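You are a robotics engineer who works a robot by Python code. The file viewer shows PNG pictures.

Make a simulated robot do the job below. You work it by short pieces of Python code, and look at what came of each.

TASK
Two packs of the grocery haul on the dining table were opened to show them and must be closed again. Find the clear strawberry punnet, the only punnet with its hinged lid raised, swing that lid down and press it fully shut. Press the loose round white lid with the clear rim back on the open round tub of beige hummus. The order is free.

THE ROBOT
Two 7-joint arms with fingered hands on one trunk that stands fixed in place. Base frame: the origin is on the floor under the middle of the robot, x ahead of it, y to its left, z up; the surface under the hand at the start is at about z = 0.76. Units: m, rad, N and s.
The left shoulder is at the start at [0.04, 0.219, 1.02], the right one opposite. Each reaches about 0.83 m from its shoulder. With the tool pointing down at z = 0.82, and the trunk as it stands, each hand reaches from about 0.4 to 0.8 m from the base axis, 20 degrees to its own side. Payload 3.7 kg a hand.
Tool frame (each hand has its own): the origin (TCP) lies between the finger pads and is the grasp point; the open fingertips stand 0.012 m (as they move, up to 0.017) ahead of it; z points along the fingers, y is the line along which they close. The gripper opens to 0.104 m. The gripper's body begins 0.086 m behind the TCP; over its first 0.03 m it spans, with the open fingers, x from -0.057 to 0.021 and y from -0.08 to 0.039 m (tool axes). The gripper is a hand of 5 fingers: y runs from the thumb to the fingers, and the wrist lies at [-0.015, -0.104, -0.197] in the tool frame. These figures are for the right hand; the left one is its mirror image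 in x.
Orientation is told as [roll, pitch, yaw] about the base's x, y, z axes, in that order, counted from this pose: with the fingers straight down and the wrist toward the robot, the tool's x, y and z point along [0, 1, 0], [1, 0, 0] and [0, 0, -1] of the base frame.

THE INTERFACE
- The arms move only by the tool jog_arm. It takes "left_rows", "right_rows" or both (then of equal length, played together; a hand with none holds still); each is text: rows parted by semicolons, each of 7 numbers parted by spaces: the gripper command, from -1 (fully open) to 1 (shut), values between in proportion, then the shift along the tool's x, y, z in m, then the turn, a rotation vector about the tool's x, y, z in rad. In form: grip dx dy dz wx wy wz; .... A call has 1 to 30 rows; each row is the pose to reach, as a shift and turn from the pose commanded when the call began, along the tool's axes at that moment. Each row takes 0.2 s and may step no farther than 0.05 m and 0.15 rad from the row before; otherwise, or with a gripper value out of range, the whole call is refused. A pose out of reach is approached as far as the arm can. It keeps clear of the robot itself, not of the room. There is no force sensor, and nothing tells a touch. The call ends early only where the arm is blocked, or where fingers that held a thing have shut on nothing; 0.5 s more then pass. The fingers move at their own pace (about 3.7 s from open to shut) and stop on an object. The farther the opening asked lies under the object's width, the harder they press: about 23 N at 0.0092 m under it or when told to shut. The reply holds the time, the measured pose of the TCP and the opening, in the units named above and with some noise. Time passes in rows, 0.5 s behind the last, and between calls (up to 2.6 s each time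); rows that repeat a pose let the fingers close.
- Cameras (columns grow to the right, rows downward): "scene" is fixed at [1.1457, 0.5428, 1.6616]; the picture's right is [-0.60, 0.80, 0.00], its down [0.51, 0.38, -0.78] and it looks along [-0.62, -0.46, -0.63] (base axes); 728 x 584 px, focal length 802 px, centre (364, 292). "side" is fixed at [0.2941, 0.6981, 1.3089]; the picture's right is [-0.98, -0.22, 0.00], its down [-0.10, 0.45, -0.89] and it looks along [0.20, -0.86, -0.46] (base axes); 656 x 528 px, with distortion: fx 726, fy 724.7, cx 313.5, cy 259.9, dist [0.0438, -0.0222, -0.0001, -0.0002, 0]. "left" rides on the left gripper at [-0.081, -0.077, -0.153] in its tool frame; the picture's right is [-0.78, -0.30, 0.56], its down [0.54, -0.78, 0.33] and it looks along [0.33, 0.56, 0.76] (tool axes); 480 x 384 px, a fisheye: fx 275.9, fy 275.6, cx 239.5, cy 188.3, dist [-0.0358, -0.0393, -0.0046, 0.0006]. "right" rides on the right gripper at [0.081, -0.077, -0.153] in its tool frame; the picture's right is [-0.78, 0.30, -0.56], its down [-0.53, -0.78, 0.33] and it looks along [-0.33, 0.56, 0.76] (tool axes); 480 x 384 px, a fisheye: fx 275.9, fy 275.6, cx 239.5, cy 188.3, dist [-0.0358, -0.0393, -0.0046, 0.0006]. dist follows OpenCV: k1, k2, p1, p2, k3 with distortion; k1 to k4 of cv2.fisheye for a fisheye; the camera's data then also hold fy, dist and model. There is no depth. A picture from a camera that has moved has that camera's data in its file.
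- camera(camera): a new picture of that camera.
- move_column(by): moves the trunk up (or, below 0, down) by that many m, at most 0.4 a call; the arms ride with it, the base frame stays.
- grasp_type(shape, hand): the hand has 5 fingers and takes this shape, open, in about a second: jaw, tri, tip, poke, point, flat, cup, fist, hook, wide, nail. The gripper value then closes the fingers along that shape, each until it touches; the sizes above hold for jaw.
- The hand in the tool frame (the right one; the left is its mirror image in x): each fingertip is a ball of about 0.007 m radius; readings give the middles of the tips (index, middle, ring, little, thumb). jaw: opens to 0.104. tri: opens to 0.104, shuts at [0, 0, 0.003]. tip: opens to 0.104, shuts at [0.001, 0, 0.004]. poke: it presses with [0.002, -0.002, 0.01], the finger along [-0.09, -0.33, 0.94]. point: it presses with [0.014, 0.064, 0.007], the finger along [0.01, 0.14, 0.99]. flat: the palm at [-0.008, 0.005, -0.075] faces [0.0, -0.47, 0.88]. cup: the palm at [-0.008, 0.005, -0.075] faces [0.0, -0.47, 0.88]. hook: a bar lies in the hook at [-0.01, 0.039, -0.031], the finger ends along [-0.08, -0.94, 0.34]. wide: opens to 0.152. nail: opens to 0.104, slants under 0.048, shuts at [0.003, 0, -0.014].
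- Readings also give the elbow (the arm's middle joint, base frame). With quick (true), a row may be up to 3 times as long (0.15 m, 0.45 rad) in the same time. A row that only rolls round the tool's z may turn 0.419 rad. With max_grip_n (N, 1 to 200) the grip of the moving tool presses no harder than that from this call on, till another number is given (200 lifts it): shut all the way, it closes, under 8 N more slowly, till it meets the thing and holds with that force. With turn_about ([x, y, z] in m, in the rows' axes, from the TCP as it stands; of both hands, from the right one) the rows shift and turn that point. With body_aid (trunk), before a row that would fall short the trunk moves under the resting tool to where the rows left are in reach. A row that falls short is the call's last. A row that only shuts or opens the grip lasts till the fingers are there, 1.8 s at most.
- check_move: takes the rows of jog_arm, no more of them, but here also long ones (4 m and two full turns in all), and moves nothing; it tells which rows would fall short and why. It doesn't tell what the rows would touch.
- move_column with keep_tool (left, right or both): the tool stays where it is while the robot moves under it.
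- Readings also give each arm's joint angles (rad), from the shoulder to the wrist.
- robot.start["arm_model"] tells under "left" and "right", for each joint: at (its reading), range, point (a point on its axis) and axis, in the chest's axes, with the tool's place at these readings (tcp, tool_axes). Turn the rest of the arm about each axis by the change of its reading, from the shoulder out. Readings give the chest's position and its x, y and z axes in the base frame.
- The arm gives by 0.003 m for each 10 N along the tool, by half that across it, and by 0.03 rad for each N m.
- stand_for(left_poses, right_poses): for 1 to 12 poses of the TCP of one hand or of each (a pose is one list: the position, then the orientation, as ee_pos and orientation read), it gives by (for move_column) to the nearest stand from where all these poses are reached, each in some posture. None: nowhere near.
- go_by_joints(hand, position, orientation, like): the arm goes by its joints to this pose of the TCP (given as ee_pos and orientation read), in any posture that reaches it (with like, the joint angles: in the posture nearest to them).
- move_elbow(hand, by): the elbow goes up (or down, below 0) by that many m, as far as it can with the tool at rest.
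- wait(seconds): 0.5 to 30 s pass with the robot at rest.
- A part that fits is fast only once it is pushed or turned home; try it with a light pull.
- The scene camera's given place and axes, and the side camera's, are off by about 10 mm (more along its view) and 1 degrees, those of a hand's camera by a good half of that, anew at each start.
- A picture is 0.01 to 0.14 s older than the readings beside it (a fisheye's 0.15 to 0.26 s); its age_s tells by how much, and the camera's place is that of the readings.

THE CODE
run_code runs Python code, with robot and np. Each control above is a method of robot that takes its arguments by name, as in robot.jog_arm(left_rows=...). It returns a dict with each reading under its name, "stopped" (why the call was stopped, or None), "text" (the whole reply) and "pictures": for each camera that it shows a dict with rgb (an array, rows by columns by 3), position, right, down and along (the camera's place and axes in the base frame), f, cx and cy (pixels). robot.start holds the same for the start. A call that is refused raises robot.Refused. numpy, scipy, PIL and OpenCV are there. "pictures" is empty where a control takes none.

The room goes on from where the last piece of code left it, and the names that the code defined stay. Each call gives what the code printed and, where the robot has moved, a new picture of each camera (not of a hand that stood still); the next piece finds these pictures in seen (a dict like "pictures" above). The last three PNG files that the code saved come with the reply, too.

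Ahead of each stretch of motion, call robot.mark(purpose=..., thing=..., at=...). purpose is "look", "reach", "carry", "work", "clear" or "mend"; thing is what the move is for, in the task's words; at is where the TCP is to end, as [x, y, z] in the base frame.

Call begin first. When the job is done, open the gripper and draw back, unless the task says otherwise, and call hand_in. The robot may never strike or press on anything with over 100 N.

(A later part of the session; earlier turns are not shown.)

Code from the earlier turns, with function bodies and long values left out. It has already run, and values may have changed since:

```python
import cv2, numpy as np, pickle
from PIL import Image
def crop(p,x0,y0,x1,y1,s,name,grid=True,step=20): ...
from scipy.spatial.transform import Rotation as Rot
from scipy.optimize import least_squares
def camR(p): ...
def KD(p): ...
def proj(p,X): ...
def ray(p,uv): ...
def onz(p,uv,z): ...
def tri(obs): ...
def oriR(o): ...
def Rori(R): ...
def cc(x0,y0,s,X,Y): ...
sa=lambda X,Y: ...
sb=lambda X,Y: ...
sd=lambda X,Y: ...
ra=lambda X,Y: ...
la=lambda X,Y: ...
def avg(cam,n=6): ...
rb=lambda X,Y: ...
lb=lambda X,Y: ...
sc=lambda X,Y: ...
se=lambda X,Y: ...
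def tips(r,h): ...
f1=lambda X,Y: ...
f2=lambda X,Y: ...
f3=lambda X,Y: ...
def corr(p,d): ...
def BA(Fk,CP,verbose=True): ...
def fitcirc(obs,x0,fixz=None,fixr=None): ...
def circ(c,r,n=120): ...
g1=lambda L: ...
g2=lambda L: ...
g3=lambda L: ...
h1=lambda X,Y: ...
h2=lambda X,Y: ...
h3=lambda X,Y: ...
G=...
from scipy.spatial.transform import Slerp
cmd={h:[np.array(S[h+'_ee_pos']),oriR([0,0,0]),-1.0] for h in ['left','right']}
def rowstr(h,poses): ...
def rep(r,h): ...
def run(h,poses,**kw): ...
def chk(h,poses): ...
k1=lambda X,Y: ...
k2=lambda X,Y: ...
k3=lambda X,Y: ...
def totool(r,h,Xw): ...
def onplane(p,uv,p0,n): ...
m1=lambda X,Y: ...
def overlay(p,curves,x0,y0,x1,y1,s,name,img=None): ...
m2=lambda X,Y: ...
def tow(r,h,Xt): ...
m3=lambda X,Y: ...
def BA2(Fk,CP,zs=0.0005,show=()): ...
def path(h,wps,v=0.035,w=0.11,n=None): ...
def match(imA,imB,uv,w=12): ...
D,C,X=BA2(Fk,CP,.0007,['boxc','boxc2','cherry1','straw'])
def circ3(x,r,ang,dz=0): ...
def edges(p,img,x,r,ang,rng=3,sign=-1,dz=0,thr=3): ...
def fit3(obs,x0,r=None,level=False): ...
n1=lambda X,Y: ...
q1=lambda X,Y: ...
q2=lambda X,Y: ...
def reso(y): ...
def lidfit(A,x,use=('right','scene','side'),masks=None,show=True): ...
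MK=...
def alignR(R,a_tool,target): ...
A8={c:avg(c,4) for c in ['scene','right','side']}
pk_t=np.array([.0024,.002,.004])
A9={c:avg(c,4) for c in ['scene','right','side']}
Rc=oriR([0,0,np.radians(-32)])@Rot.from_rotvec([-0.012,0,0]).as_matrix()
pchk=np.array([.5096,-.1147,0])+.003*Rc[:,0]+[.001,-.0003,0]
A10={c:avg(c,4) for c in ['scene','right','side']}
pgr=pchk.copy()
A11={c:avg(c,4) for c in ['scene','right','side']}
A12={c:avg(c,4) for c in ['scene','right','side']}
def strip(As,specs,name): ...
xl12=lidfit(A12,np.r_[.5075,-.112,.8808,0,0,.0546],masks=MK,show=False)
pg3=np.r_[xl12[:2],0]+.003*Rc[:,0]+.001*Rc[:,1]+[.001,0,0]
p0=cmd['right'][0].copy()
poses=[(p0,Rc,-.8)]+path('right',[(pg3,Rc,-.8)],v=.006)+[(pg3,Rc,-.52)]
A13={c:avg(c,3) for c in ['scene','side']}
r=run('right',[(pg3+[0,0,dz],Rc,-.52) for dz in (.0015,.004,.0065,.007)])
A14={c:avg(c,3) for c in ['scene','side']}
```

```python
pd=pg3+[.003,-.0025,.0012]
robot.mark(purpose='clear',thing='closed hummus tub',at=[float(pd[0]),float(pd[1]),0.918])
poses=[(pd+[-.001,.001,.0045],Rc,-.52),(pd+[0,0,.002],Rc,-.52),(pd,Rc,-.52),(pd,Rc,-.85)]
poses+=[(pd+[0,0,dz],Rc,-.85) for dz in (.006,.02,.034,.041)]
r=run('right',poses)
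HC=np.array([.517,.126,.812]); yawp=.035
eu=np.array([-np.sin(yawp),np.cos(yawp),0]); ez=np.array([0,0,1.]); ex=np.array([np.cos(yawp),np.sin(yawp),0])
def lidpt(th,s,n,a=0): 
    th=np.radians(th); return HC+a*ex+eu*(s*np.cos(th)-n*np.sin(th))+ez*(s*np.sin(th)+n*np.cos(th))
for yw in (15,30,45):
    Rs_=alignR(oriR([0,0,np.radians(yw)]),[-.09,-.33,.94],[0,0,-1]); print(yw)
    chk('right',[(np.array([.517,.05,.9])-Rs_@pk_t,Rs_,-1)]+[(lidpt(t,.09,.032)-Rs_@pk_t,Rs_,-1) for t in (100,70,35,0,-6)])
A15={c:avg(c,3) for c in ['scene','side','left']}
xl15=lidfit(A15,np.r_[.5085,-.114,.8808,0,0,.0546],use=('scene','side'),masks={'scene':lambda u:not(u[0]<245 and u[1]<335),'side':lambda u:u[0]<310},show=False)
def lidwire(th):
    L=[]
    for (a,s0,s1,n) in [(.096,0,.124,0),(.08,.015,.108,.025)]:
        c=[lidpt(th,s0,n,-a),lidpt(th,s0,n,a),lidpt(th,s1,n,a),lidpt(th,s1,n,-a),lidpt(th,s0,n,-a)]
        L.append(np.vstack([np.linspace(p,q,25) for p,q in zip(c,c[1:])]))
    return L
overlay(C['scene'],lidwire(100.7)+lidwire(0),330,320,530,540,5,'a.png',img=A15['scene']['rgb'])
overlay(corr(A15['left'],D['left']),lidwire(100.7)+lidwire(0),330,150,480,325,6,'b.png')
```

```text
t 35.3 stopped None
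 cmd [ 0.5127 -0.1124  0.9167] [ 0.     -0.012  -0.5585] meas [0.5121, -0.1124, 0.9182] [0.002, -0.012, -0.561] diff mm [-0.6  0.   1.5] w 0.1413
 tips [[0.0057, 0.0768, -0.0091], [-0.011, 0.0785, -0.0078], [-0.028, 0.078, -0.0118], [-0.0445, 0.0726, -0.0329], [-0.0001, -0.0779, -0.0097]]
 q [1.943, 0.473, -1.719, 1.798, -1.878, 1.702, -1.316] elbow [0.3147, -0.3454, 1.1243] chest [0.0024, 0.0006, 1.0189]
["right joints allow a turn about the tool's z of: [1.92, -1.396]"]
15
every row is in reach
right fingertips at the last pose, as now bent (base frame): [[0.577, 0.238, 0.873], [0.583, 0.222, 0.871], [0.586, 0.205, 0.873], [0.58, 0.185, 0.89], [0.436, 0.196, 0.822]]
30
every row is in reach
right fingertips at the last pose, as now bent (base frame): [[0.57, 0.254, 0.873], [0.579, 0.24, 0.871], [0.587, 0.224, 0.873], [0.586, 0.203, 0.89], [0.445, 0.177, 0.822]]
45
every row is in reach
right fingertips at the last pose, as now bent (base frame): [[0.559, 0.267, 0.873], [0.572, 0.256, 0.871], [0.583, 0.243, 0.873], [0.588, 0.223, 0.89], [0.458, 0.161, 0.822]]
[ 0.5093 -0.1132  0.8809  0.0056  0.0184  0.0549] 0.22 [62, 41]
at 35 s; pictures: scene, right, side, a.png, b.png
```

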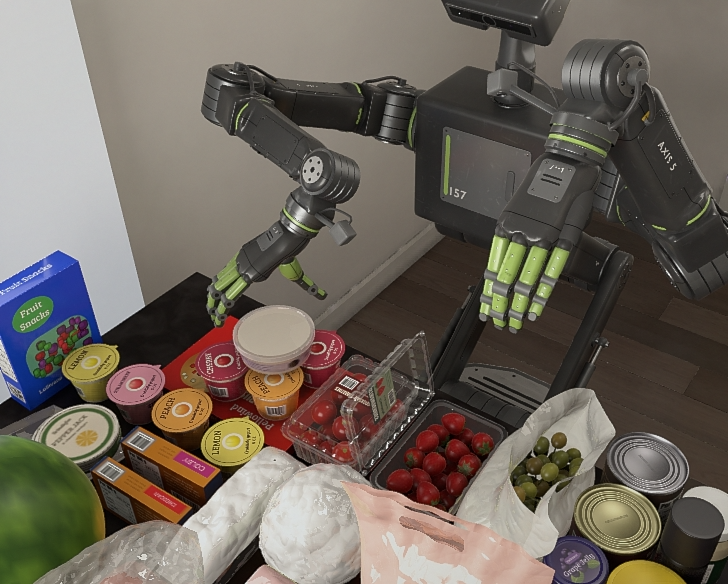

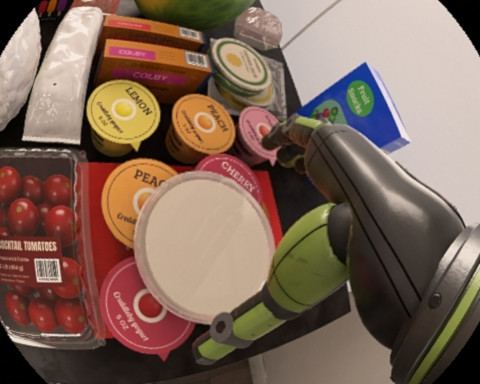

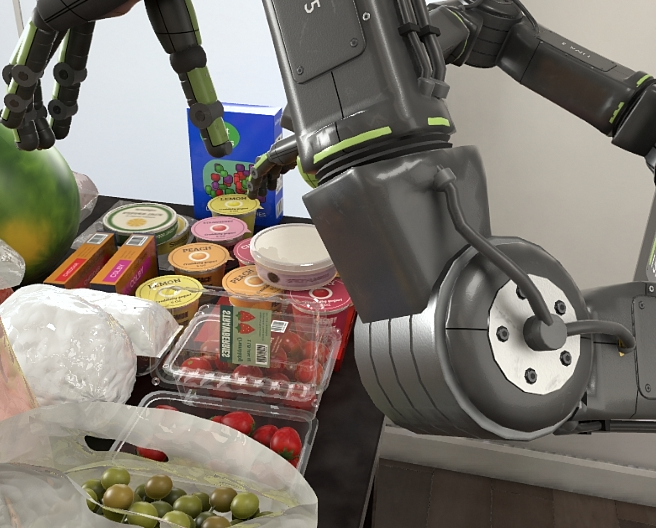

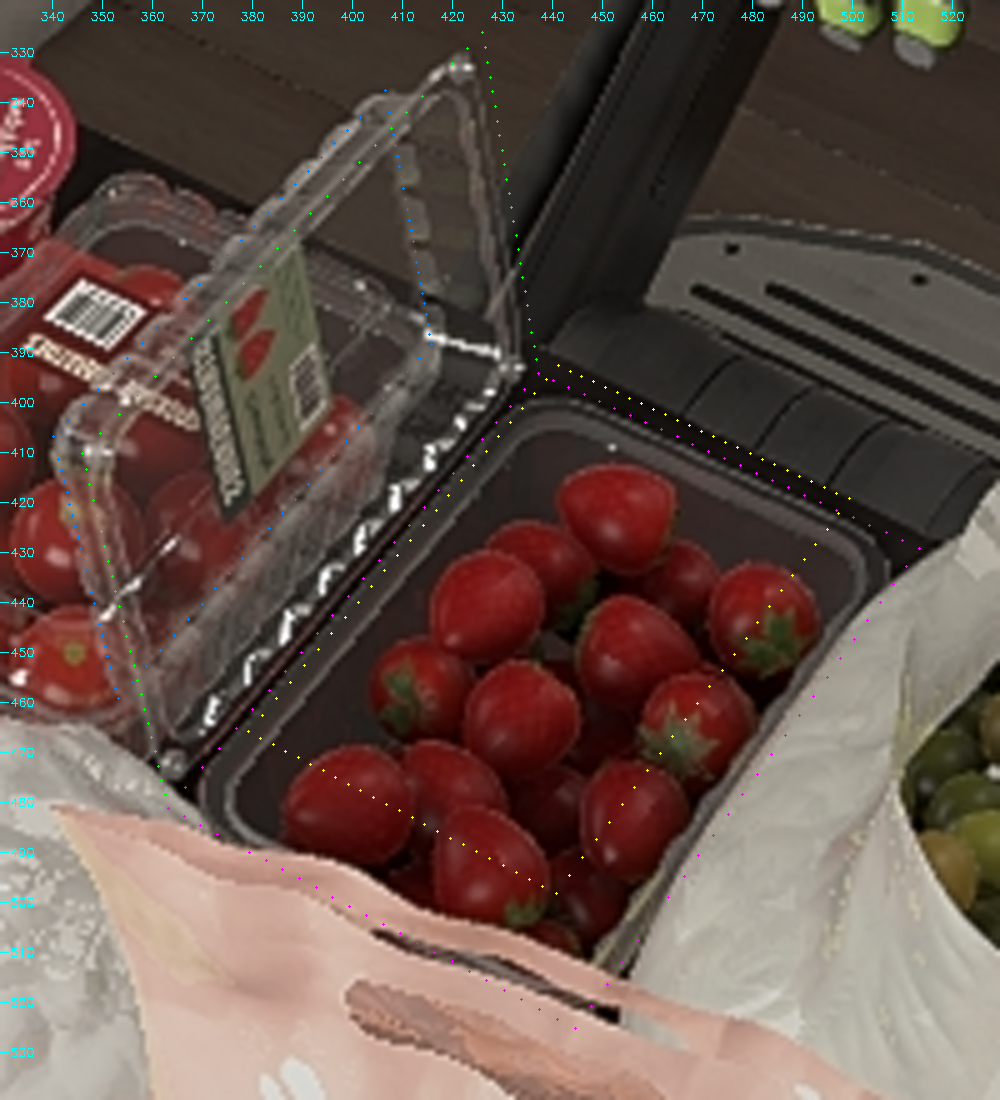

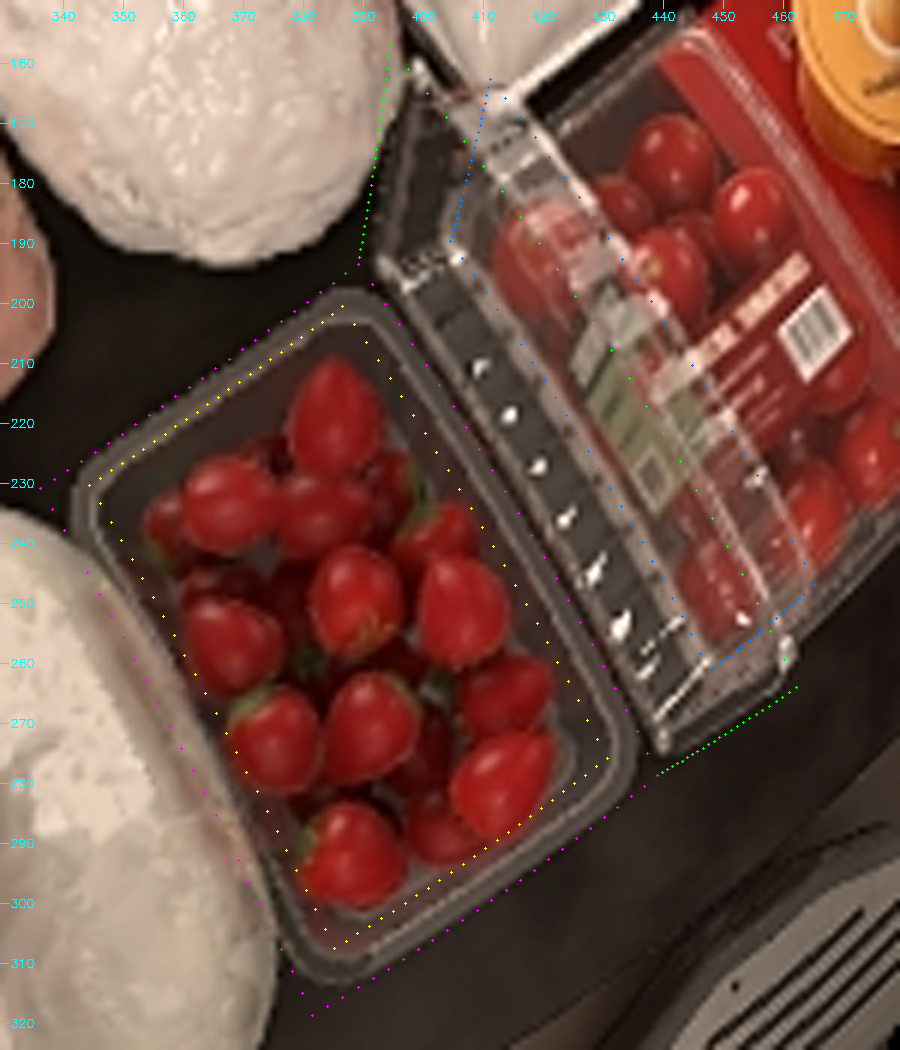

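```python
Rs_=alignR(oriR([0,0,np.radians(30)]),[-.09,-.33,.94],[0,0,-1]); pk_t=np.array([.0023,0,.0036]); off=np.array([-.001,0,.0015])
tcp=lambda q: np.array(q)-Rs_@pk_t-off
pb=tcp([.519,.056,.897])
robot.mark(purpose='reach',thing='raised hinged lid of the strawberry punnet',at=[float(v) for v in pb])
r=robot.grasp_type(shape='poke',hand='right'); cmd['right'][2]=-1
Rmid=Slerp([0,1],Rot.from_matrix([Rc,Rs_]))(.65).as_matrix()
poses=path('right',[([.517,-.01,.92],Rmid,-1),(pb,Rs_,-1)],v=.03,w=.135)
r=run('right',poses,max_grip_n=200); print(tips(r,'right')[0])
```

```text
t 39.7 stopped None
 cmd [0.5203 0.0532 0.8987] [ 0.0955 -0.3362  0.5074] meas [0.5198, 0.0544, 0.8998] [0.095, -0.334, 0.506] diff mm [-0.5  1.2  1.1] w 0.0003
 tips [[0.0028, 0.0009, 0.0024], [-0.0088, -0.0028, -0.0474], [-0.0252, -0.0071, -0.0552], [-0.0371, -0.0095, -0.0621], [0.0061, -0.0031, -0.0412]]
 q [1.766, 0.456, -1.693, 1.894, -2.302, 0.909, -1.852] elbow [0.3264, -0.3416, 1.0762] chest [0.0025, 0.0008, 1.0189]
["right joints allow a turn about the tool's z of: [5.411, -0.524]"]
[0.5197 0.0578 0.8981]
at 40 s; pictures: scene, right, side
```

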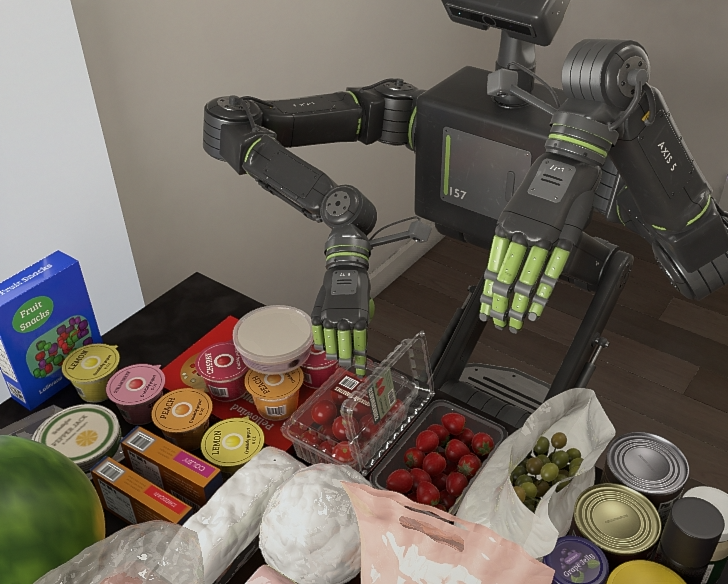

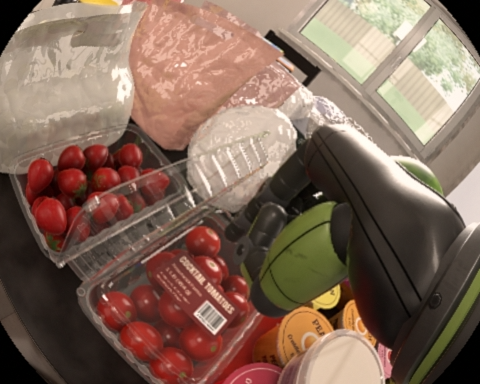

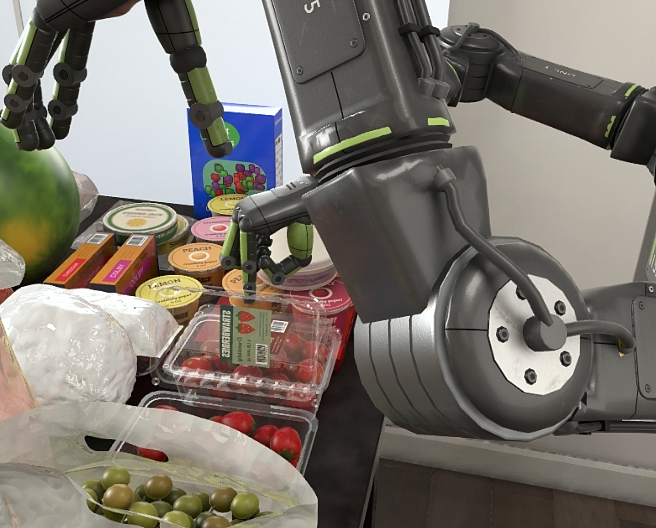

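```python
HC=np.array([.517,.1245,.811])
robot.mark(purpose='work',thing='swing the strawberry punnet lid down',at=[float(v) for v in tcp(lidpt(5,.089,.032))])
ths=np.linspace(100,5,11); ss=np.linspace(.094,.089,11)
poses=path('right',[(tcp(lidpt(t,s,.032)),Rs_,-1) for t,s in zip(ths,ss)],v=.016)
r=run('right',poses); print(len(poses),tips(r,'right')[0])
A16={c:avg(c,3) for c in ['scene','side','left','right']}
crop(A16['scene'],330,340,540,540,5,'a.png',step=10)
crop(A16['right'],40,80,400,384,3,'b.png')
crop(A16['side'],90,310,350,510,4,'c.png')
```

```text
t 43.2 stopped None
 cmd [0.5153 0.2075 0.8523] [ 0.0955 -0.3362  0.5074] meas [0.5146, 0.2076, 0.8555] [0.097, -0.34, 0.504] diff mm [-0.7  0.1  3.2] w 0.0003
 tips [[0.0028, 0.0009, 0.0024], [-0.0088, -0.0028, -0.0474], [-0.0252, -0.0071, -0.0552], [-0.0371, -0.0095, -0.0621], [0.0061, -0.0031, -0.0412]]
 q [1.672, -0.026, -1.728, 1.522, -2.424, 0.958, -1.702] elbow [0.3547, -0.187, 1.0516] chest [0.0002, 0.001, 1.0199]
["right joints allow a turn about the tool's z of: [1.047, -0.524]"]
16 [0.5145 0.211  0.8538]
at 43 s; pictures: scene, right, side, a.png, b.png, c.png
```

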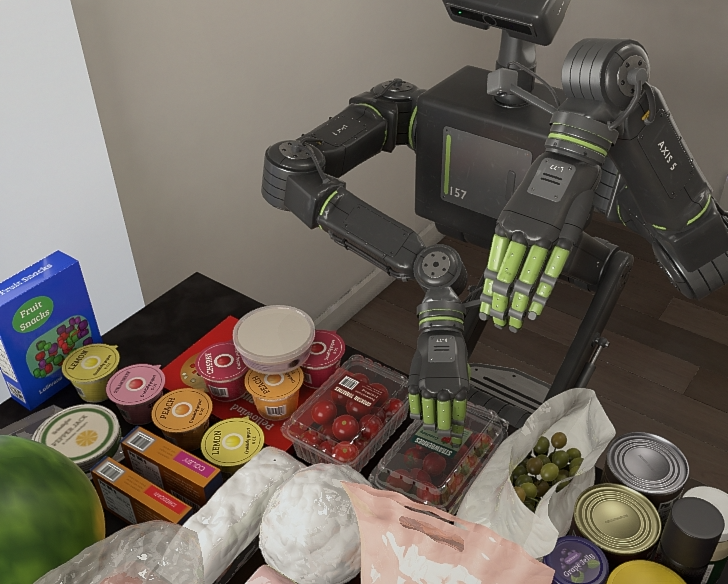

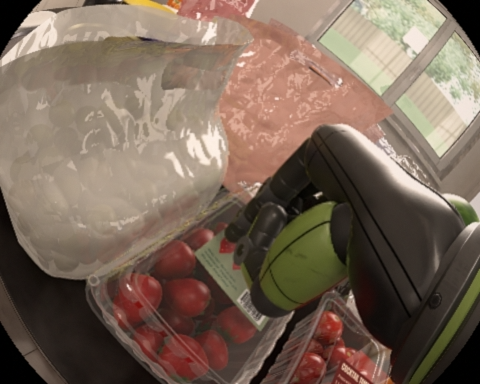

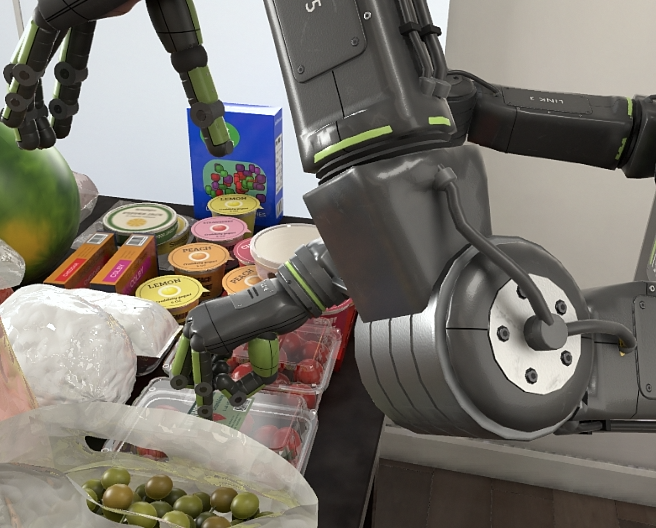

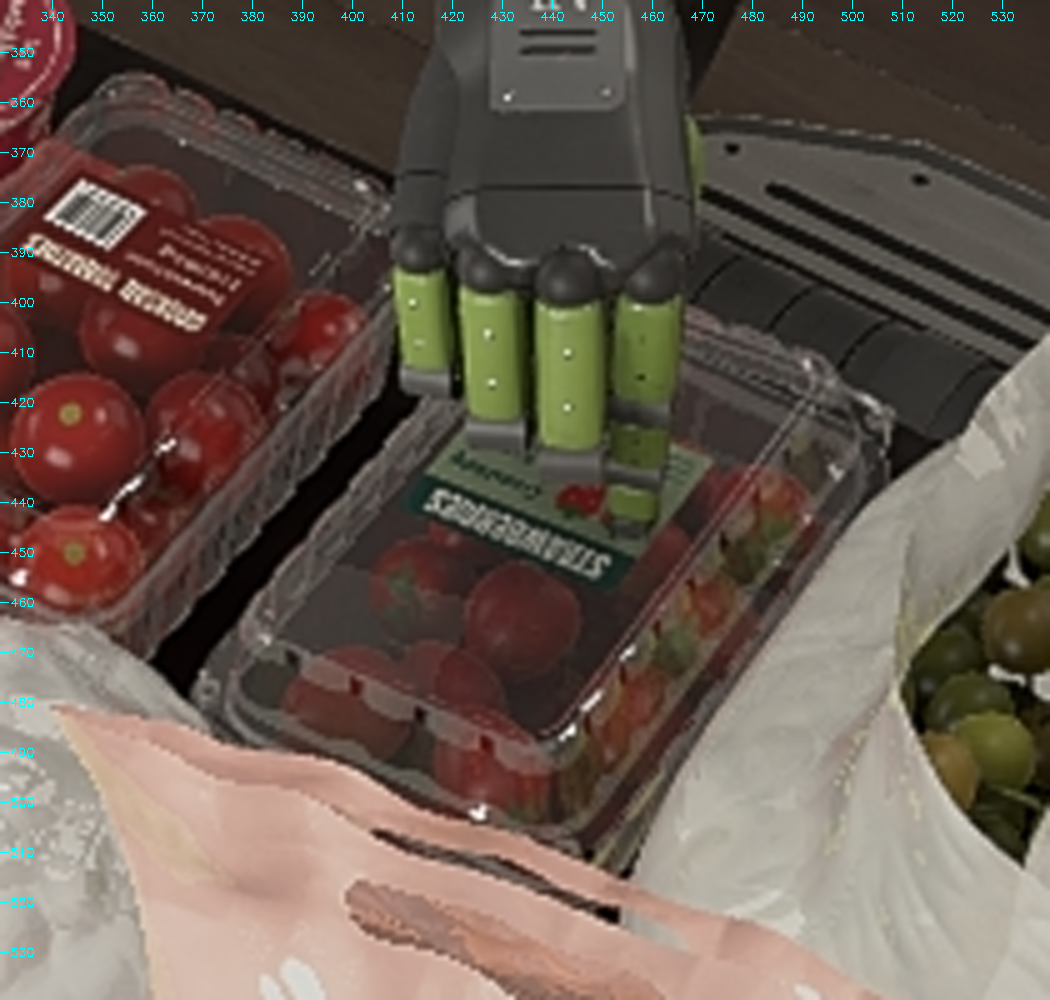

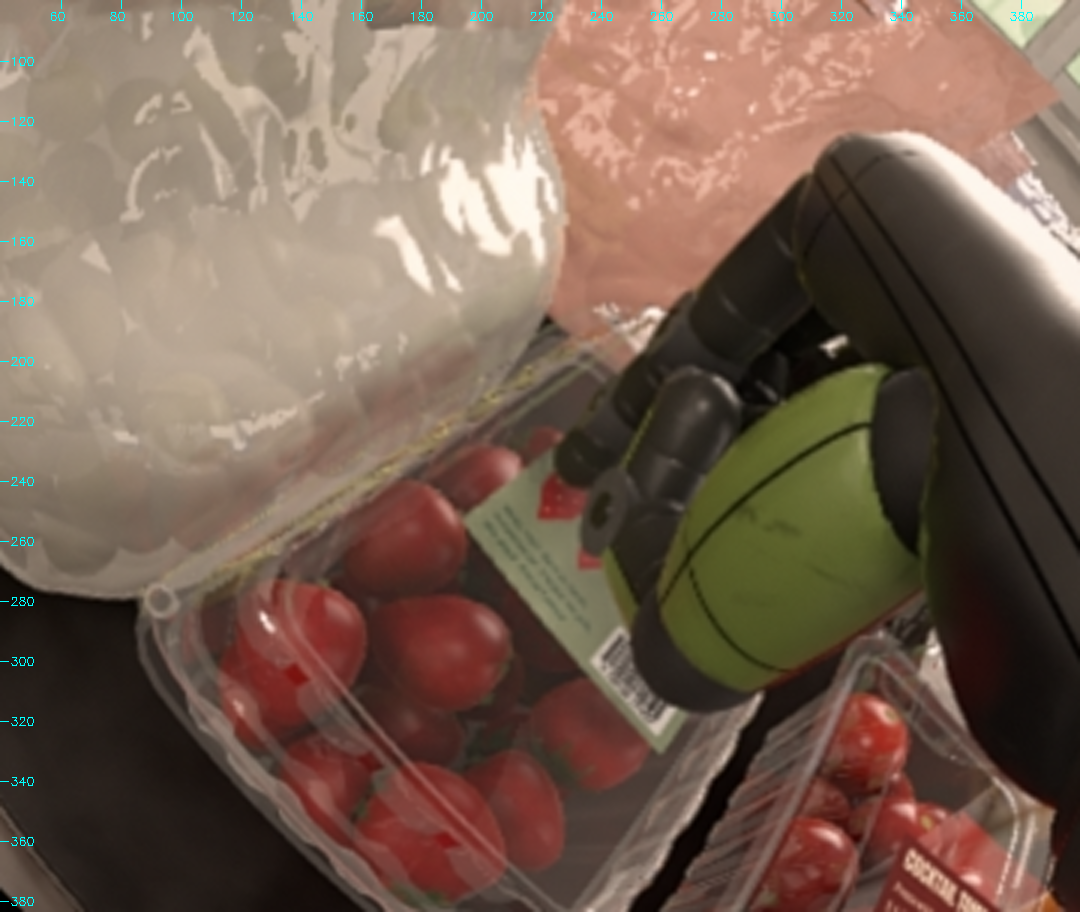

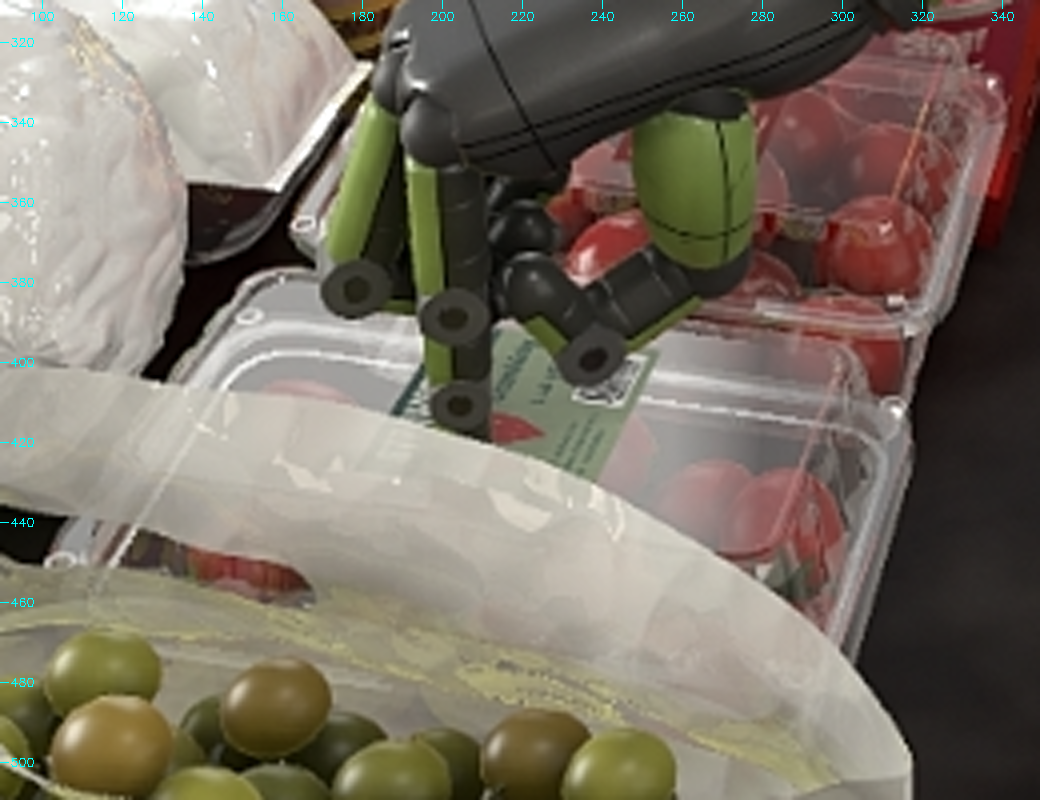

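```python
pe=tcp(lidpt(0,.091,.032))-[0,0,.0015]
robot.mark(purpose='work',thing='press the strawberry punnet lid fully shut',at=[float(v) for v in pe])
p0=cmd['right'][0].copy()
poses=[(p0+(pe-p0)*f,Rs_,-1) for f in (.25,.62,1)]+[(pe-[0,0,dz],Rs_,-1) for dz in (.003,.0055,.0065)]
r=run('right',poses); print(tips(r,'right')[0]); R17=r
A17={c:avg(c,3) for c in ['scene','side','left','right']}
crop(A17['scene'],330,340,540,540,5,'a.png',step=10)
crop(A17['right'],40,80,400,384,3,'b.png')
crop(A17['side'],90,310,350,510,4,'c.png')
```

```text
t 44.9 stopped None
 cmd [0.5151 0.2126 0.8367] [ 0.0955 -0.3362  0.5074] meas [0.5147, 0.213, 0.8466] [0.1, -0.346, 0.505] diff mm [-0.4  0.4  9.9] w 0.0003
 tips [[0.0021, 0.001, 0.0035], [-0.0088, -0.0028, -0.0474], [-0.0252, -0.0071, -0.0552], [-0.0371, -0.0095, -0.0621], [0.0062, -0.0049, -0.0418]]
 q [1.538, -0.033, -1.628, 1.501, -2.522, 1.014, -1.785] elbow [0.3576, -0.1895, 1.0121] chest [0.0006, 0.0008, 1.0238]
["right joints allow a turn about the tool's z of: [1.047, -0.698]"]
[0.5153 0.2161 0.8439]
at 45 s; pictures: scene, right, side, a.png, b.png, c.png
```

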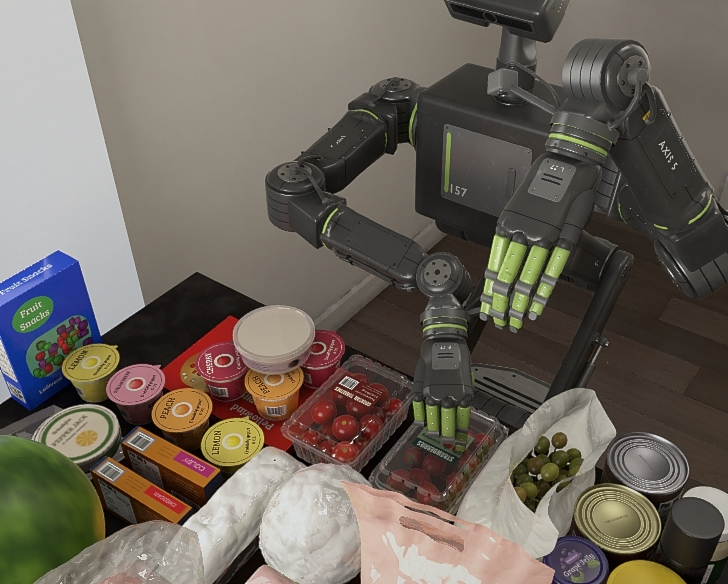

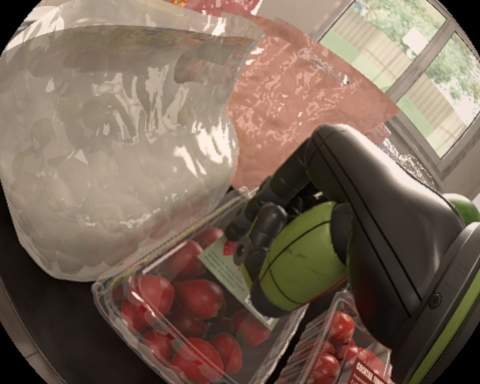

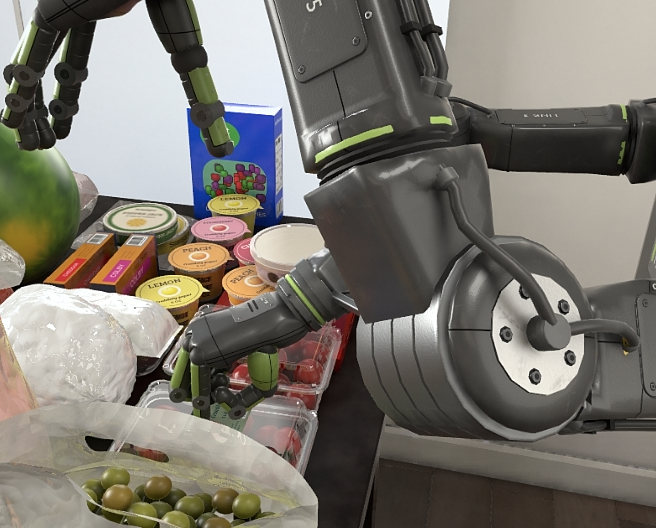

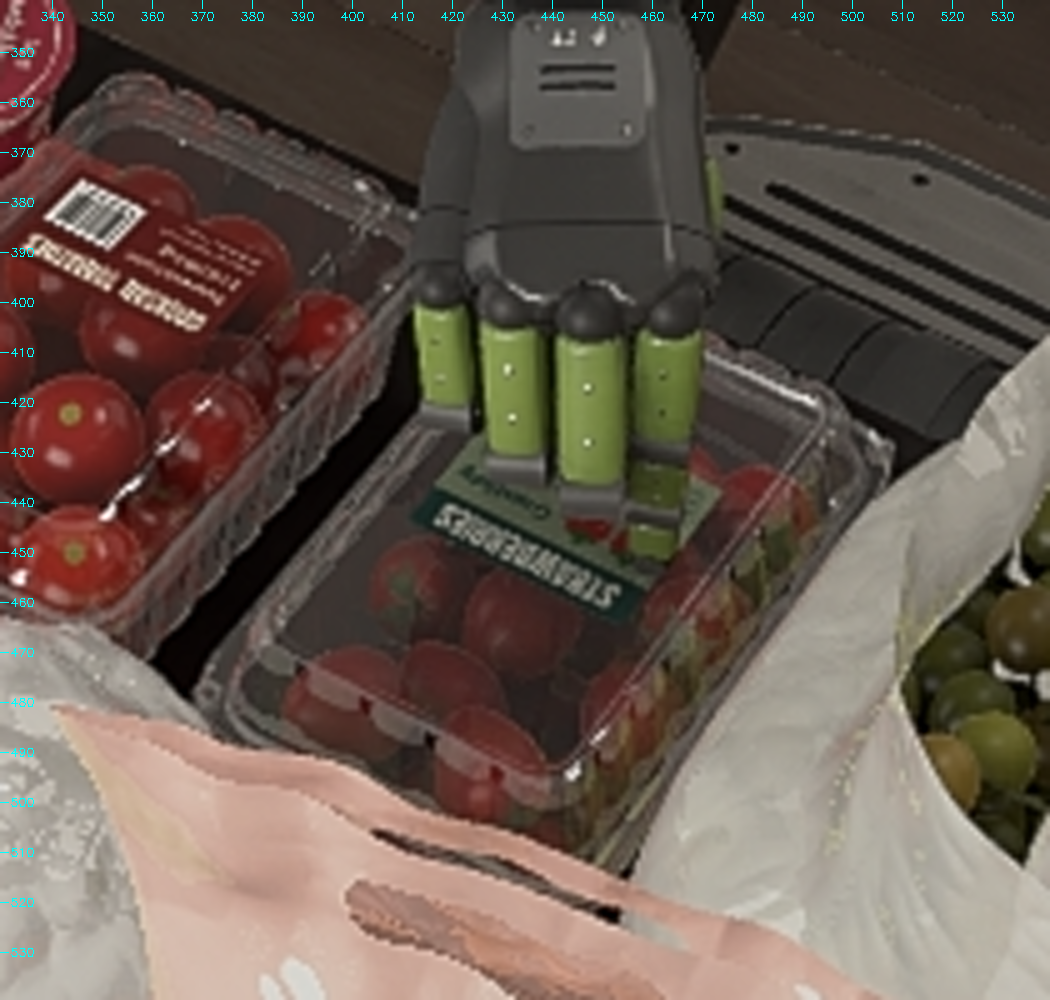

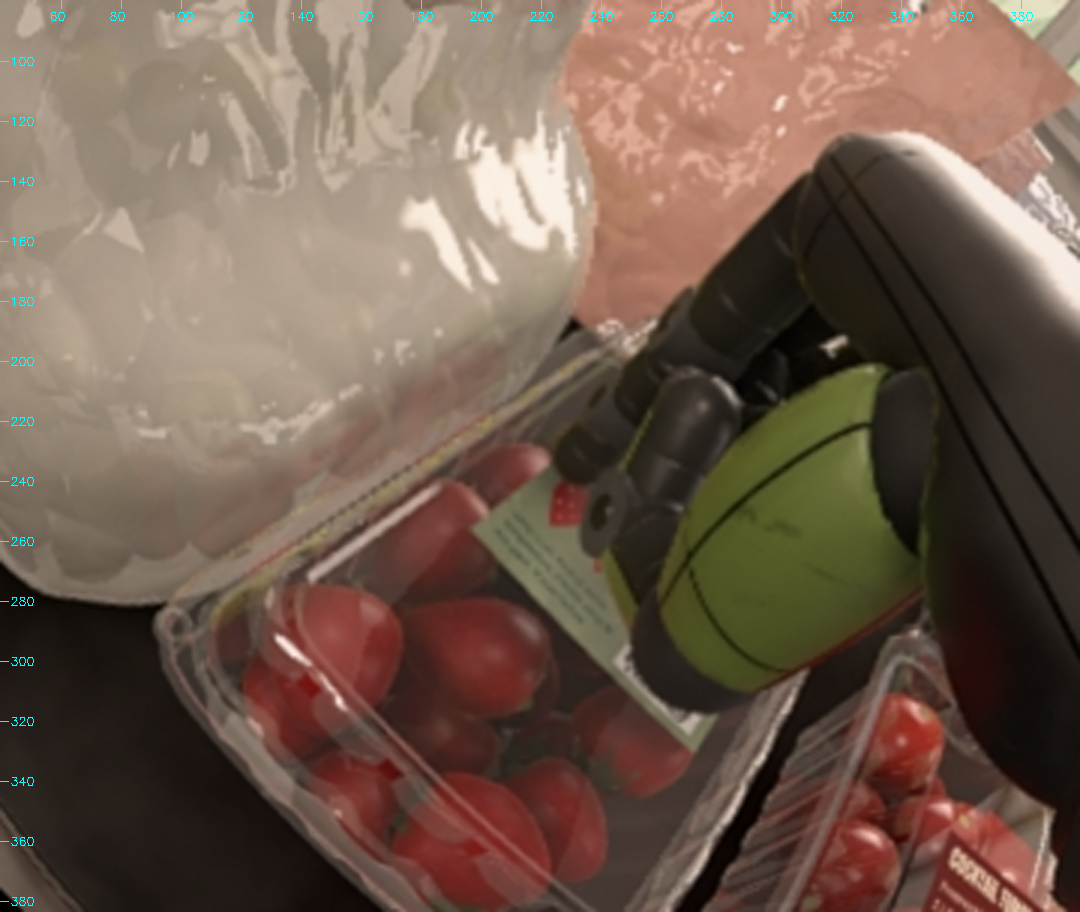

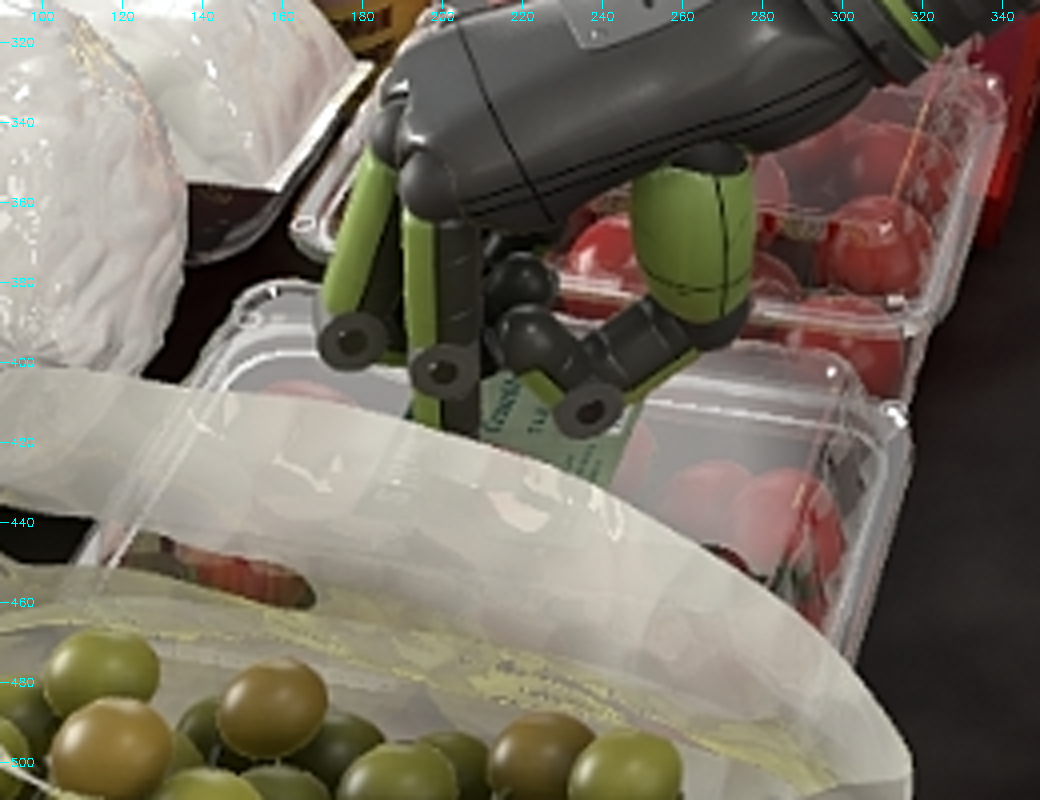

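```python
u1=lambda X,Y:cc(330,340,5,X,Y); u2=lambda X,Y:cc(40,80,3,X,Y); u3=lambda X,Y:cc(90,310,4,X,Y)
c16=corr(A16['right'],D['right']); c17=corr(A17['right'],D['right'])
OBS=[(0,k,C[c],uv) for k,o in G.items() for c,uv in o.items() if not(k=='lab2' and c=='scene')]
OBS+=[(1,'lab1',C['scene'],u1(617,591)),(1,'lab4',C['scene'],u1(402,503)),(1,'lab2',C['scene'],u1(713,456)),(1,'studTN',C['scene'],u1(877,414)),(1,'studHF',C['scene'],u1(208,686)),(1,'studHF',C['side'],u3(250,316)),(1,'studHN',C['side'],u3(893,406)),(1,'studTF',C['side'],u3(62,559)),(1,'lab3',C['side'],u3(660,351))]
OBS+=[(2,'lab1',C['scene'],u1(625,624)),(2,'lab4',C['scene'],u1(412,519)),(2,'lab2',C['scene'],u1(717,488)),(2,'studTN',C['scene'],u1(880,447)),(2,'studHF',C['scene'],u1(208,688)),(2,'lab2',c17,u2(473,528)),(2,'lab3',c17,u2(694,752)),(2,'studTN',c17,u2(174,623))]
def lidang(OBS):
    ks=list(G); ns=max(o[0] for o in OBS)+1
    def un(x):
        H=np.array([.517,x[0],x[1]]); yw=x[2]; e1=np.array([np.cos(yw),np.sin(yw),0]); e2=np.array([-np.sin(yw),np.cos(yw),0])
        def pt(i,k):
            a,s=x[5+ns+2*ks.index(k):][:2]; n=x[3] if k.startswith('stud') else x[4]; th=x[5+i]
            return H+a*e1+e2*(s*np.cos(th)-n*np.sin(th))+ez*(s*np.sin(th)+n*np.cos(th))
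        return pt
    def res(x):
        pt=un(x); return np.concatenate([(proj(p,pt(i,k))[0]-uv)*np.linalg.norm(p['position']-HC)/p['f']*1000 for i,k,p,uv in OBS])
    x0=np.r_[.1245,.811,.035,.003,.025,1.757,[.1]+[0]*(ns-2),-.088,.007,.088,.007,-.088,.116,.088,.116,.025,.095,-.03,.095,-.03,.03,.025,.03,-.02,.04]
    s=least_squares(res,x0,x_scale=.01,loss='soft_l1'); cov=np.linalg.inv(s.jac.T@s.jac)*np.mean(s.fun**2)*2
    print('hinge',s.x[:5],'angles',np.degrees(s.x[5:5+ns]),'+-',np.degrees(np.sqrt(np.diag(cov))[5:5+ns]),'rms mm',np.sqrt(np.mean(s.fun**2)))
    return un(s.x)
pt=lidang(OBS); print({k:pt(2,k) for k in G})
crop(A17['left'],320,160,480,330,6,'a.png',step=10)
crop(A17['right'],80,250,200,384,8,'b.png',step=10)
```

```text
hinge [0.1261 0.8126 0.0352 0.0031 0.0246] angles [100.8592   6.68     0.2119] +- [0.3293 0.4255 0.4397] rms mm 0.545370959129148
{'studHN': array([0.43  , 0.1304, 0.8157]), 'studHF': array([0.6049, 0.1364, 0.8157]), 'studTN': array([0.4262, 0.2391, 0.8161]), 'studTF': array([0.6013, 0.2456, 0.8161]), 'lab1': array([0.5376, 0.2226, 0.8376]), 'lab2': array([0.4824, 0.2192, 0.8376]), 'lab3': array([0.4848, 0.1542, 0.8373]), 'lab4': array([0.5389, 0.1564, 0.8373]), 'labbc': array([0.4936, 0.1685, 0.8374])}
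at 45 s; pictures: a.png, b.png
```

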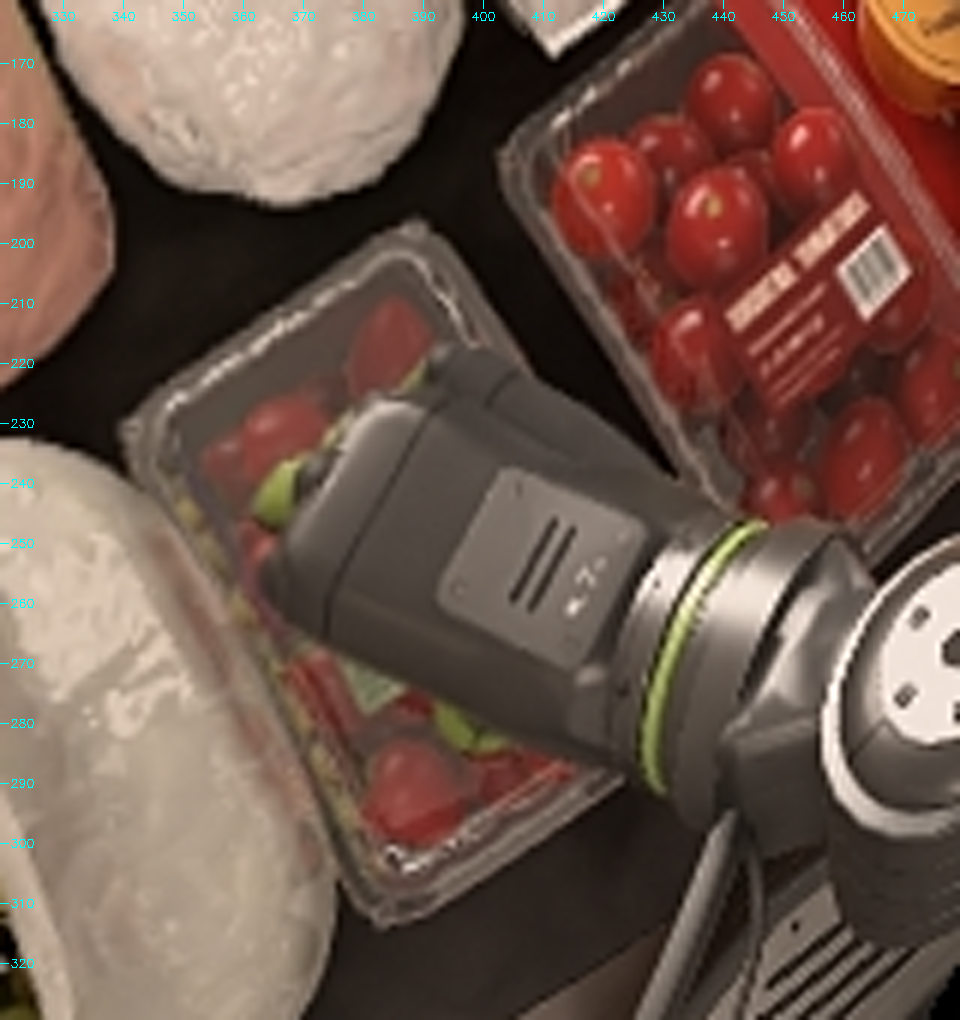

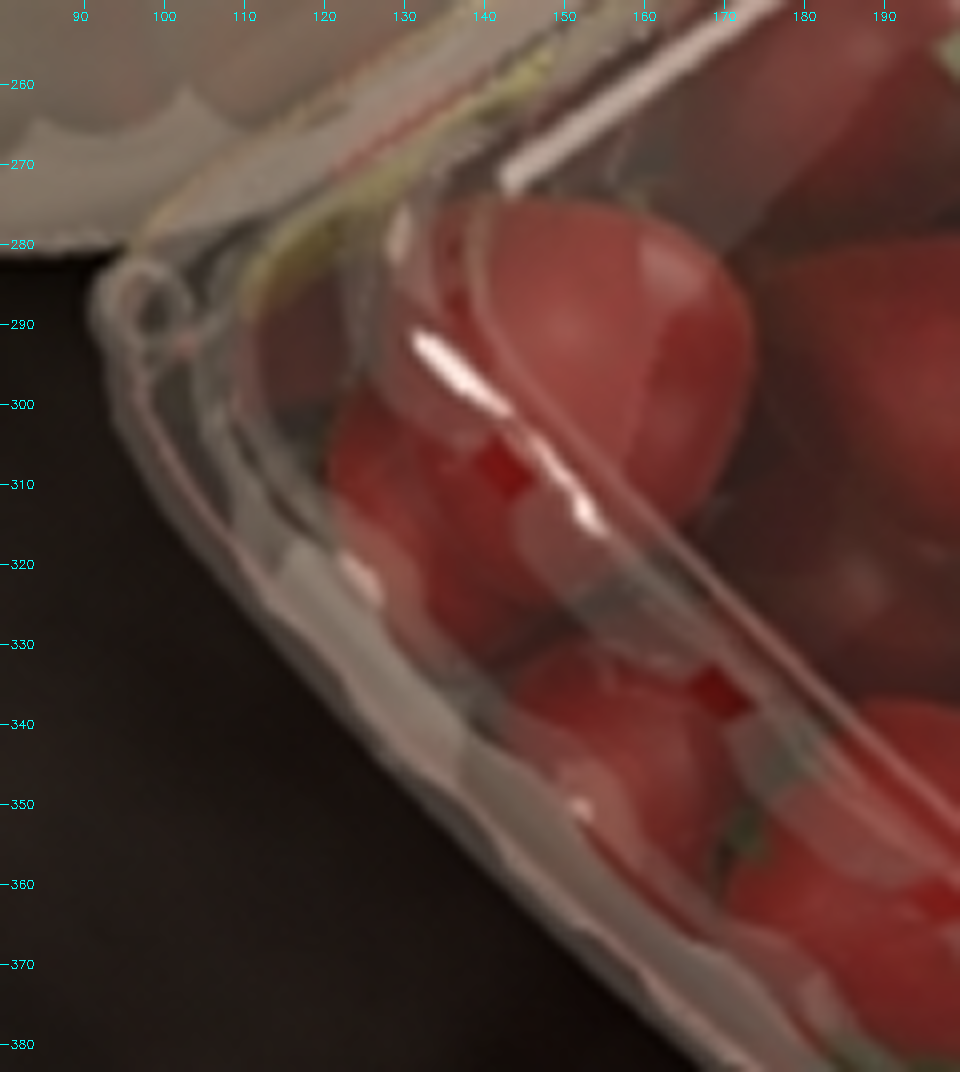

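```python
r=run('right',[(pe-[0,0,dz],Rs_,-1) for dz in (.0083,.0095)]); print(tips(r,'right')[0])
A18={c:avg(c,3) for c in ['scene','side','left','right']}
for nm,uv in [('label end',u1(600,597)),('label hinge side',u1(450,520)),('stud',u1(880,447)),('berry',u1(410,580))]:
    print(nm,np.round(np.array(match(A17['scene']['rgb'],A18['scene']['rgb'],uv,5))-uv,2))
```

```text
t 45.5 stopped None
 cmd [0.5151 0.2126 0.8337] [ 0.0955 -0.3362  0.5074] meas [0.5154, 0.214, 0.8464] [0.1, -0.348, 0.504] diff mm [ 0.3  1.4 12.7] w 0.0003
 tips [[0.0021, 0.001, 0.0035], [-0.0088, -0.0028, -0.0474], [-0.0252, -0.0071, -0.0552], [-0.0371, -0.0095, -0.0621], [0.0062, -0.0049, -0.0418]]
 q [1.536, -0.035, -1.628, 1.497, -2.527, 1.011, -1.784] elbow [0.3576, -0.1895, 1.0121] chest [0.0001, 0.0004, 1.0239]
["right joints allow a turn about the tool's z of: [1.047, -0.698]"]
[0.516  0.2171 0.8437]
label end [0.06 0.13]
label hinge side [0.06 0.04]
stud [0.04 0.04]
berry [-0.04  0.12]
at 46 s; pictures: scene, side
```

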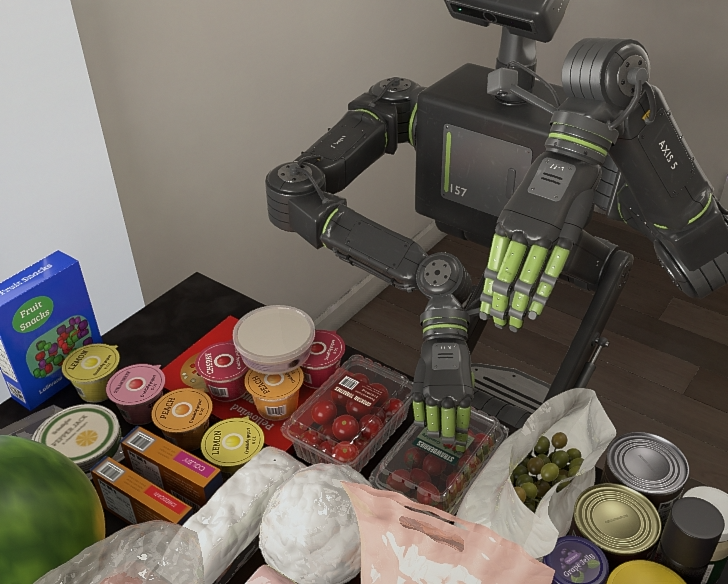

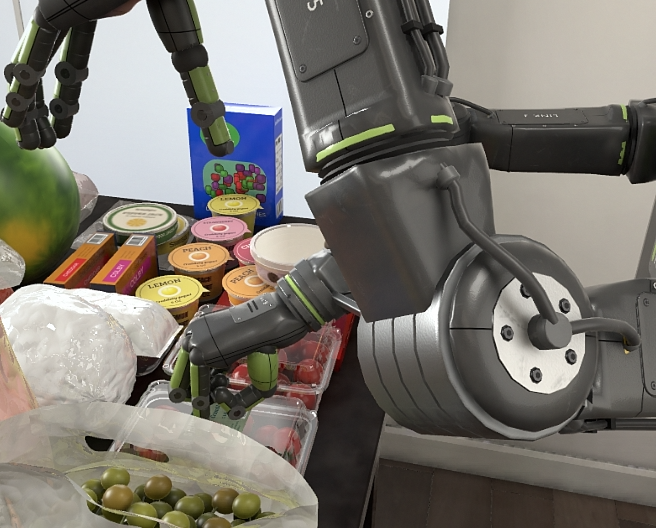

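```python
pend=np.array([.50,-.03,1.03])
robot.mark(purpose='clear',thing='shut strawberry punnet',at=[float(v) for v in pend])
r=run('right',path('right',[(pe+[0,0,.012],Rs_,-1),(pe+[-.002,-.018,.06],Rs_,-1)],v=.018))
A19={c:avg(c,3) for c in ['scene','side','left','right']}
for nm,uv in [('label end',u1(600,600)),('label hinge side',u1(450,520)),('stud',u1(880,447)),('berry',u1(410,580))]:
    print(nm,np.round(np.array(match(A18['scene']['rgb'],A19['scene']['rgb'],uv,4))-uv,2))
strip([A18,A19],[('scene',360,390,520,530,5)],'a.png')
crop(A19['right'],20,100,380,384,3,'b.png')
```

```text
t 47.1 stopped None
 cmd [0.5131 0.1946 0.9032] [ 0.0955 -0.3362  0.5074] meas [0.5133, 0.1952, 0.9042] [0.096, -0.333, 0.506] diff mm [0.2 0.6 1. ] w 0.0003
 tips [[0.0019, -0.0005, 0.0037], [-0.0088, -0.0028, -0.0474], [-0.0252, -0.0071, -0.0552], [-0.0371, -0.0095, -0.0621], [0.0062, -0.0049, -0.0418]]
 q [1.653, 0.024, -1.56, 1.567, -2.37, 1.07, -1.85] elbow [0.3568, -0.2057, 1.052] chest [0.0015, 0.0007, 1.0215]
["right joints allow a turn about the tool's z of: [1.222, -0.698]"]
label end [3.35 1.2 ]
label hinge side [-0.39  0.19]
stud [-0.07 -0.12]
berry [-0.15 -0.16]
at 47 s; pictures: scene, right, side, a.png, b.png
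```

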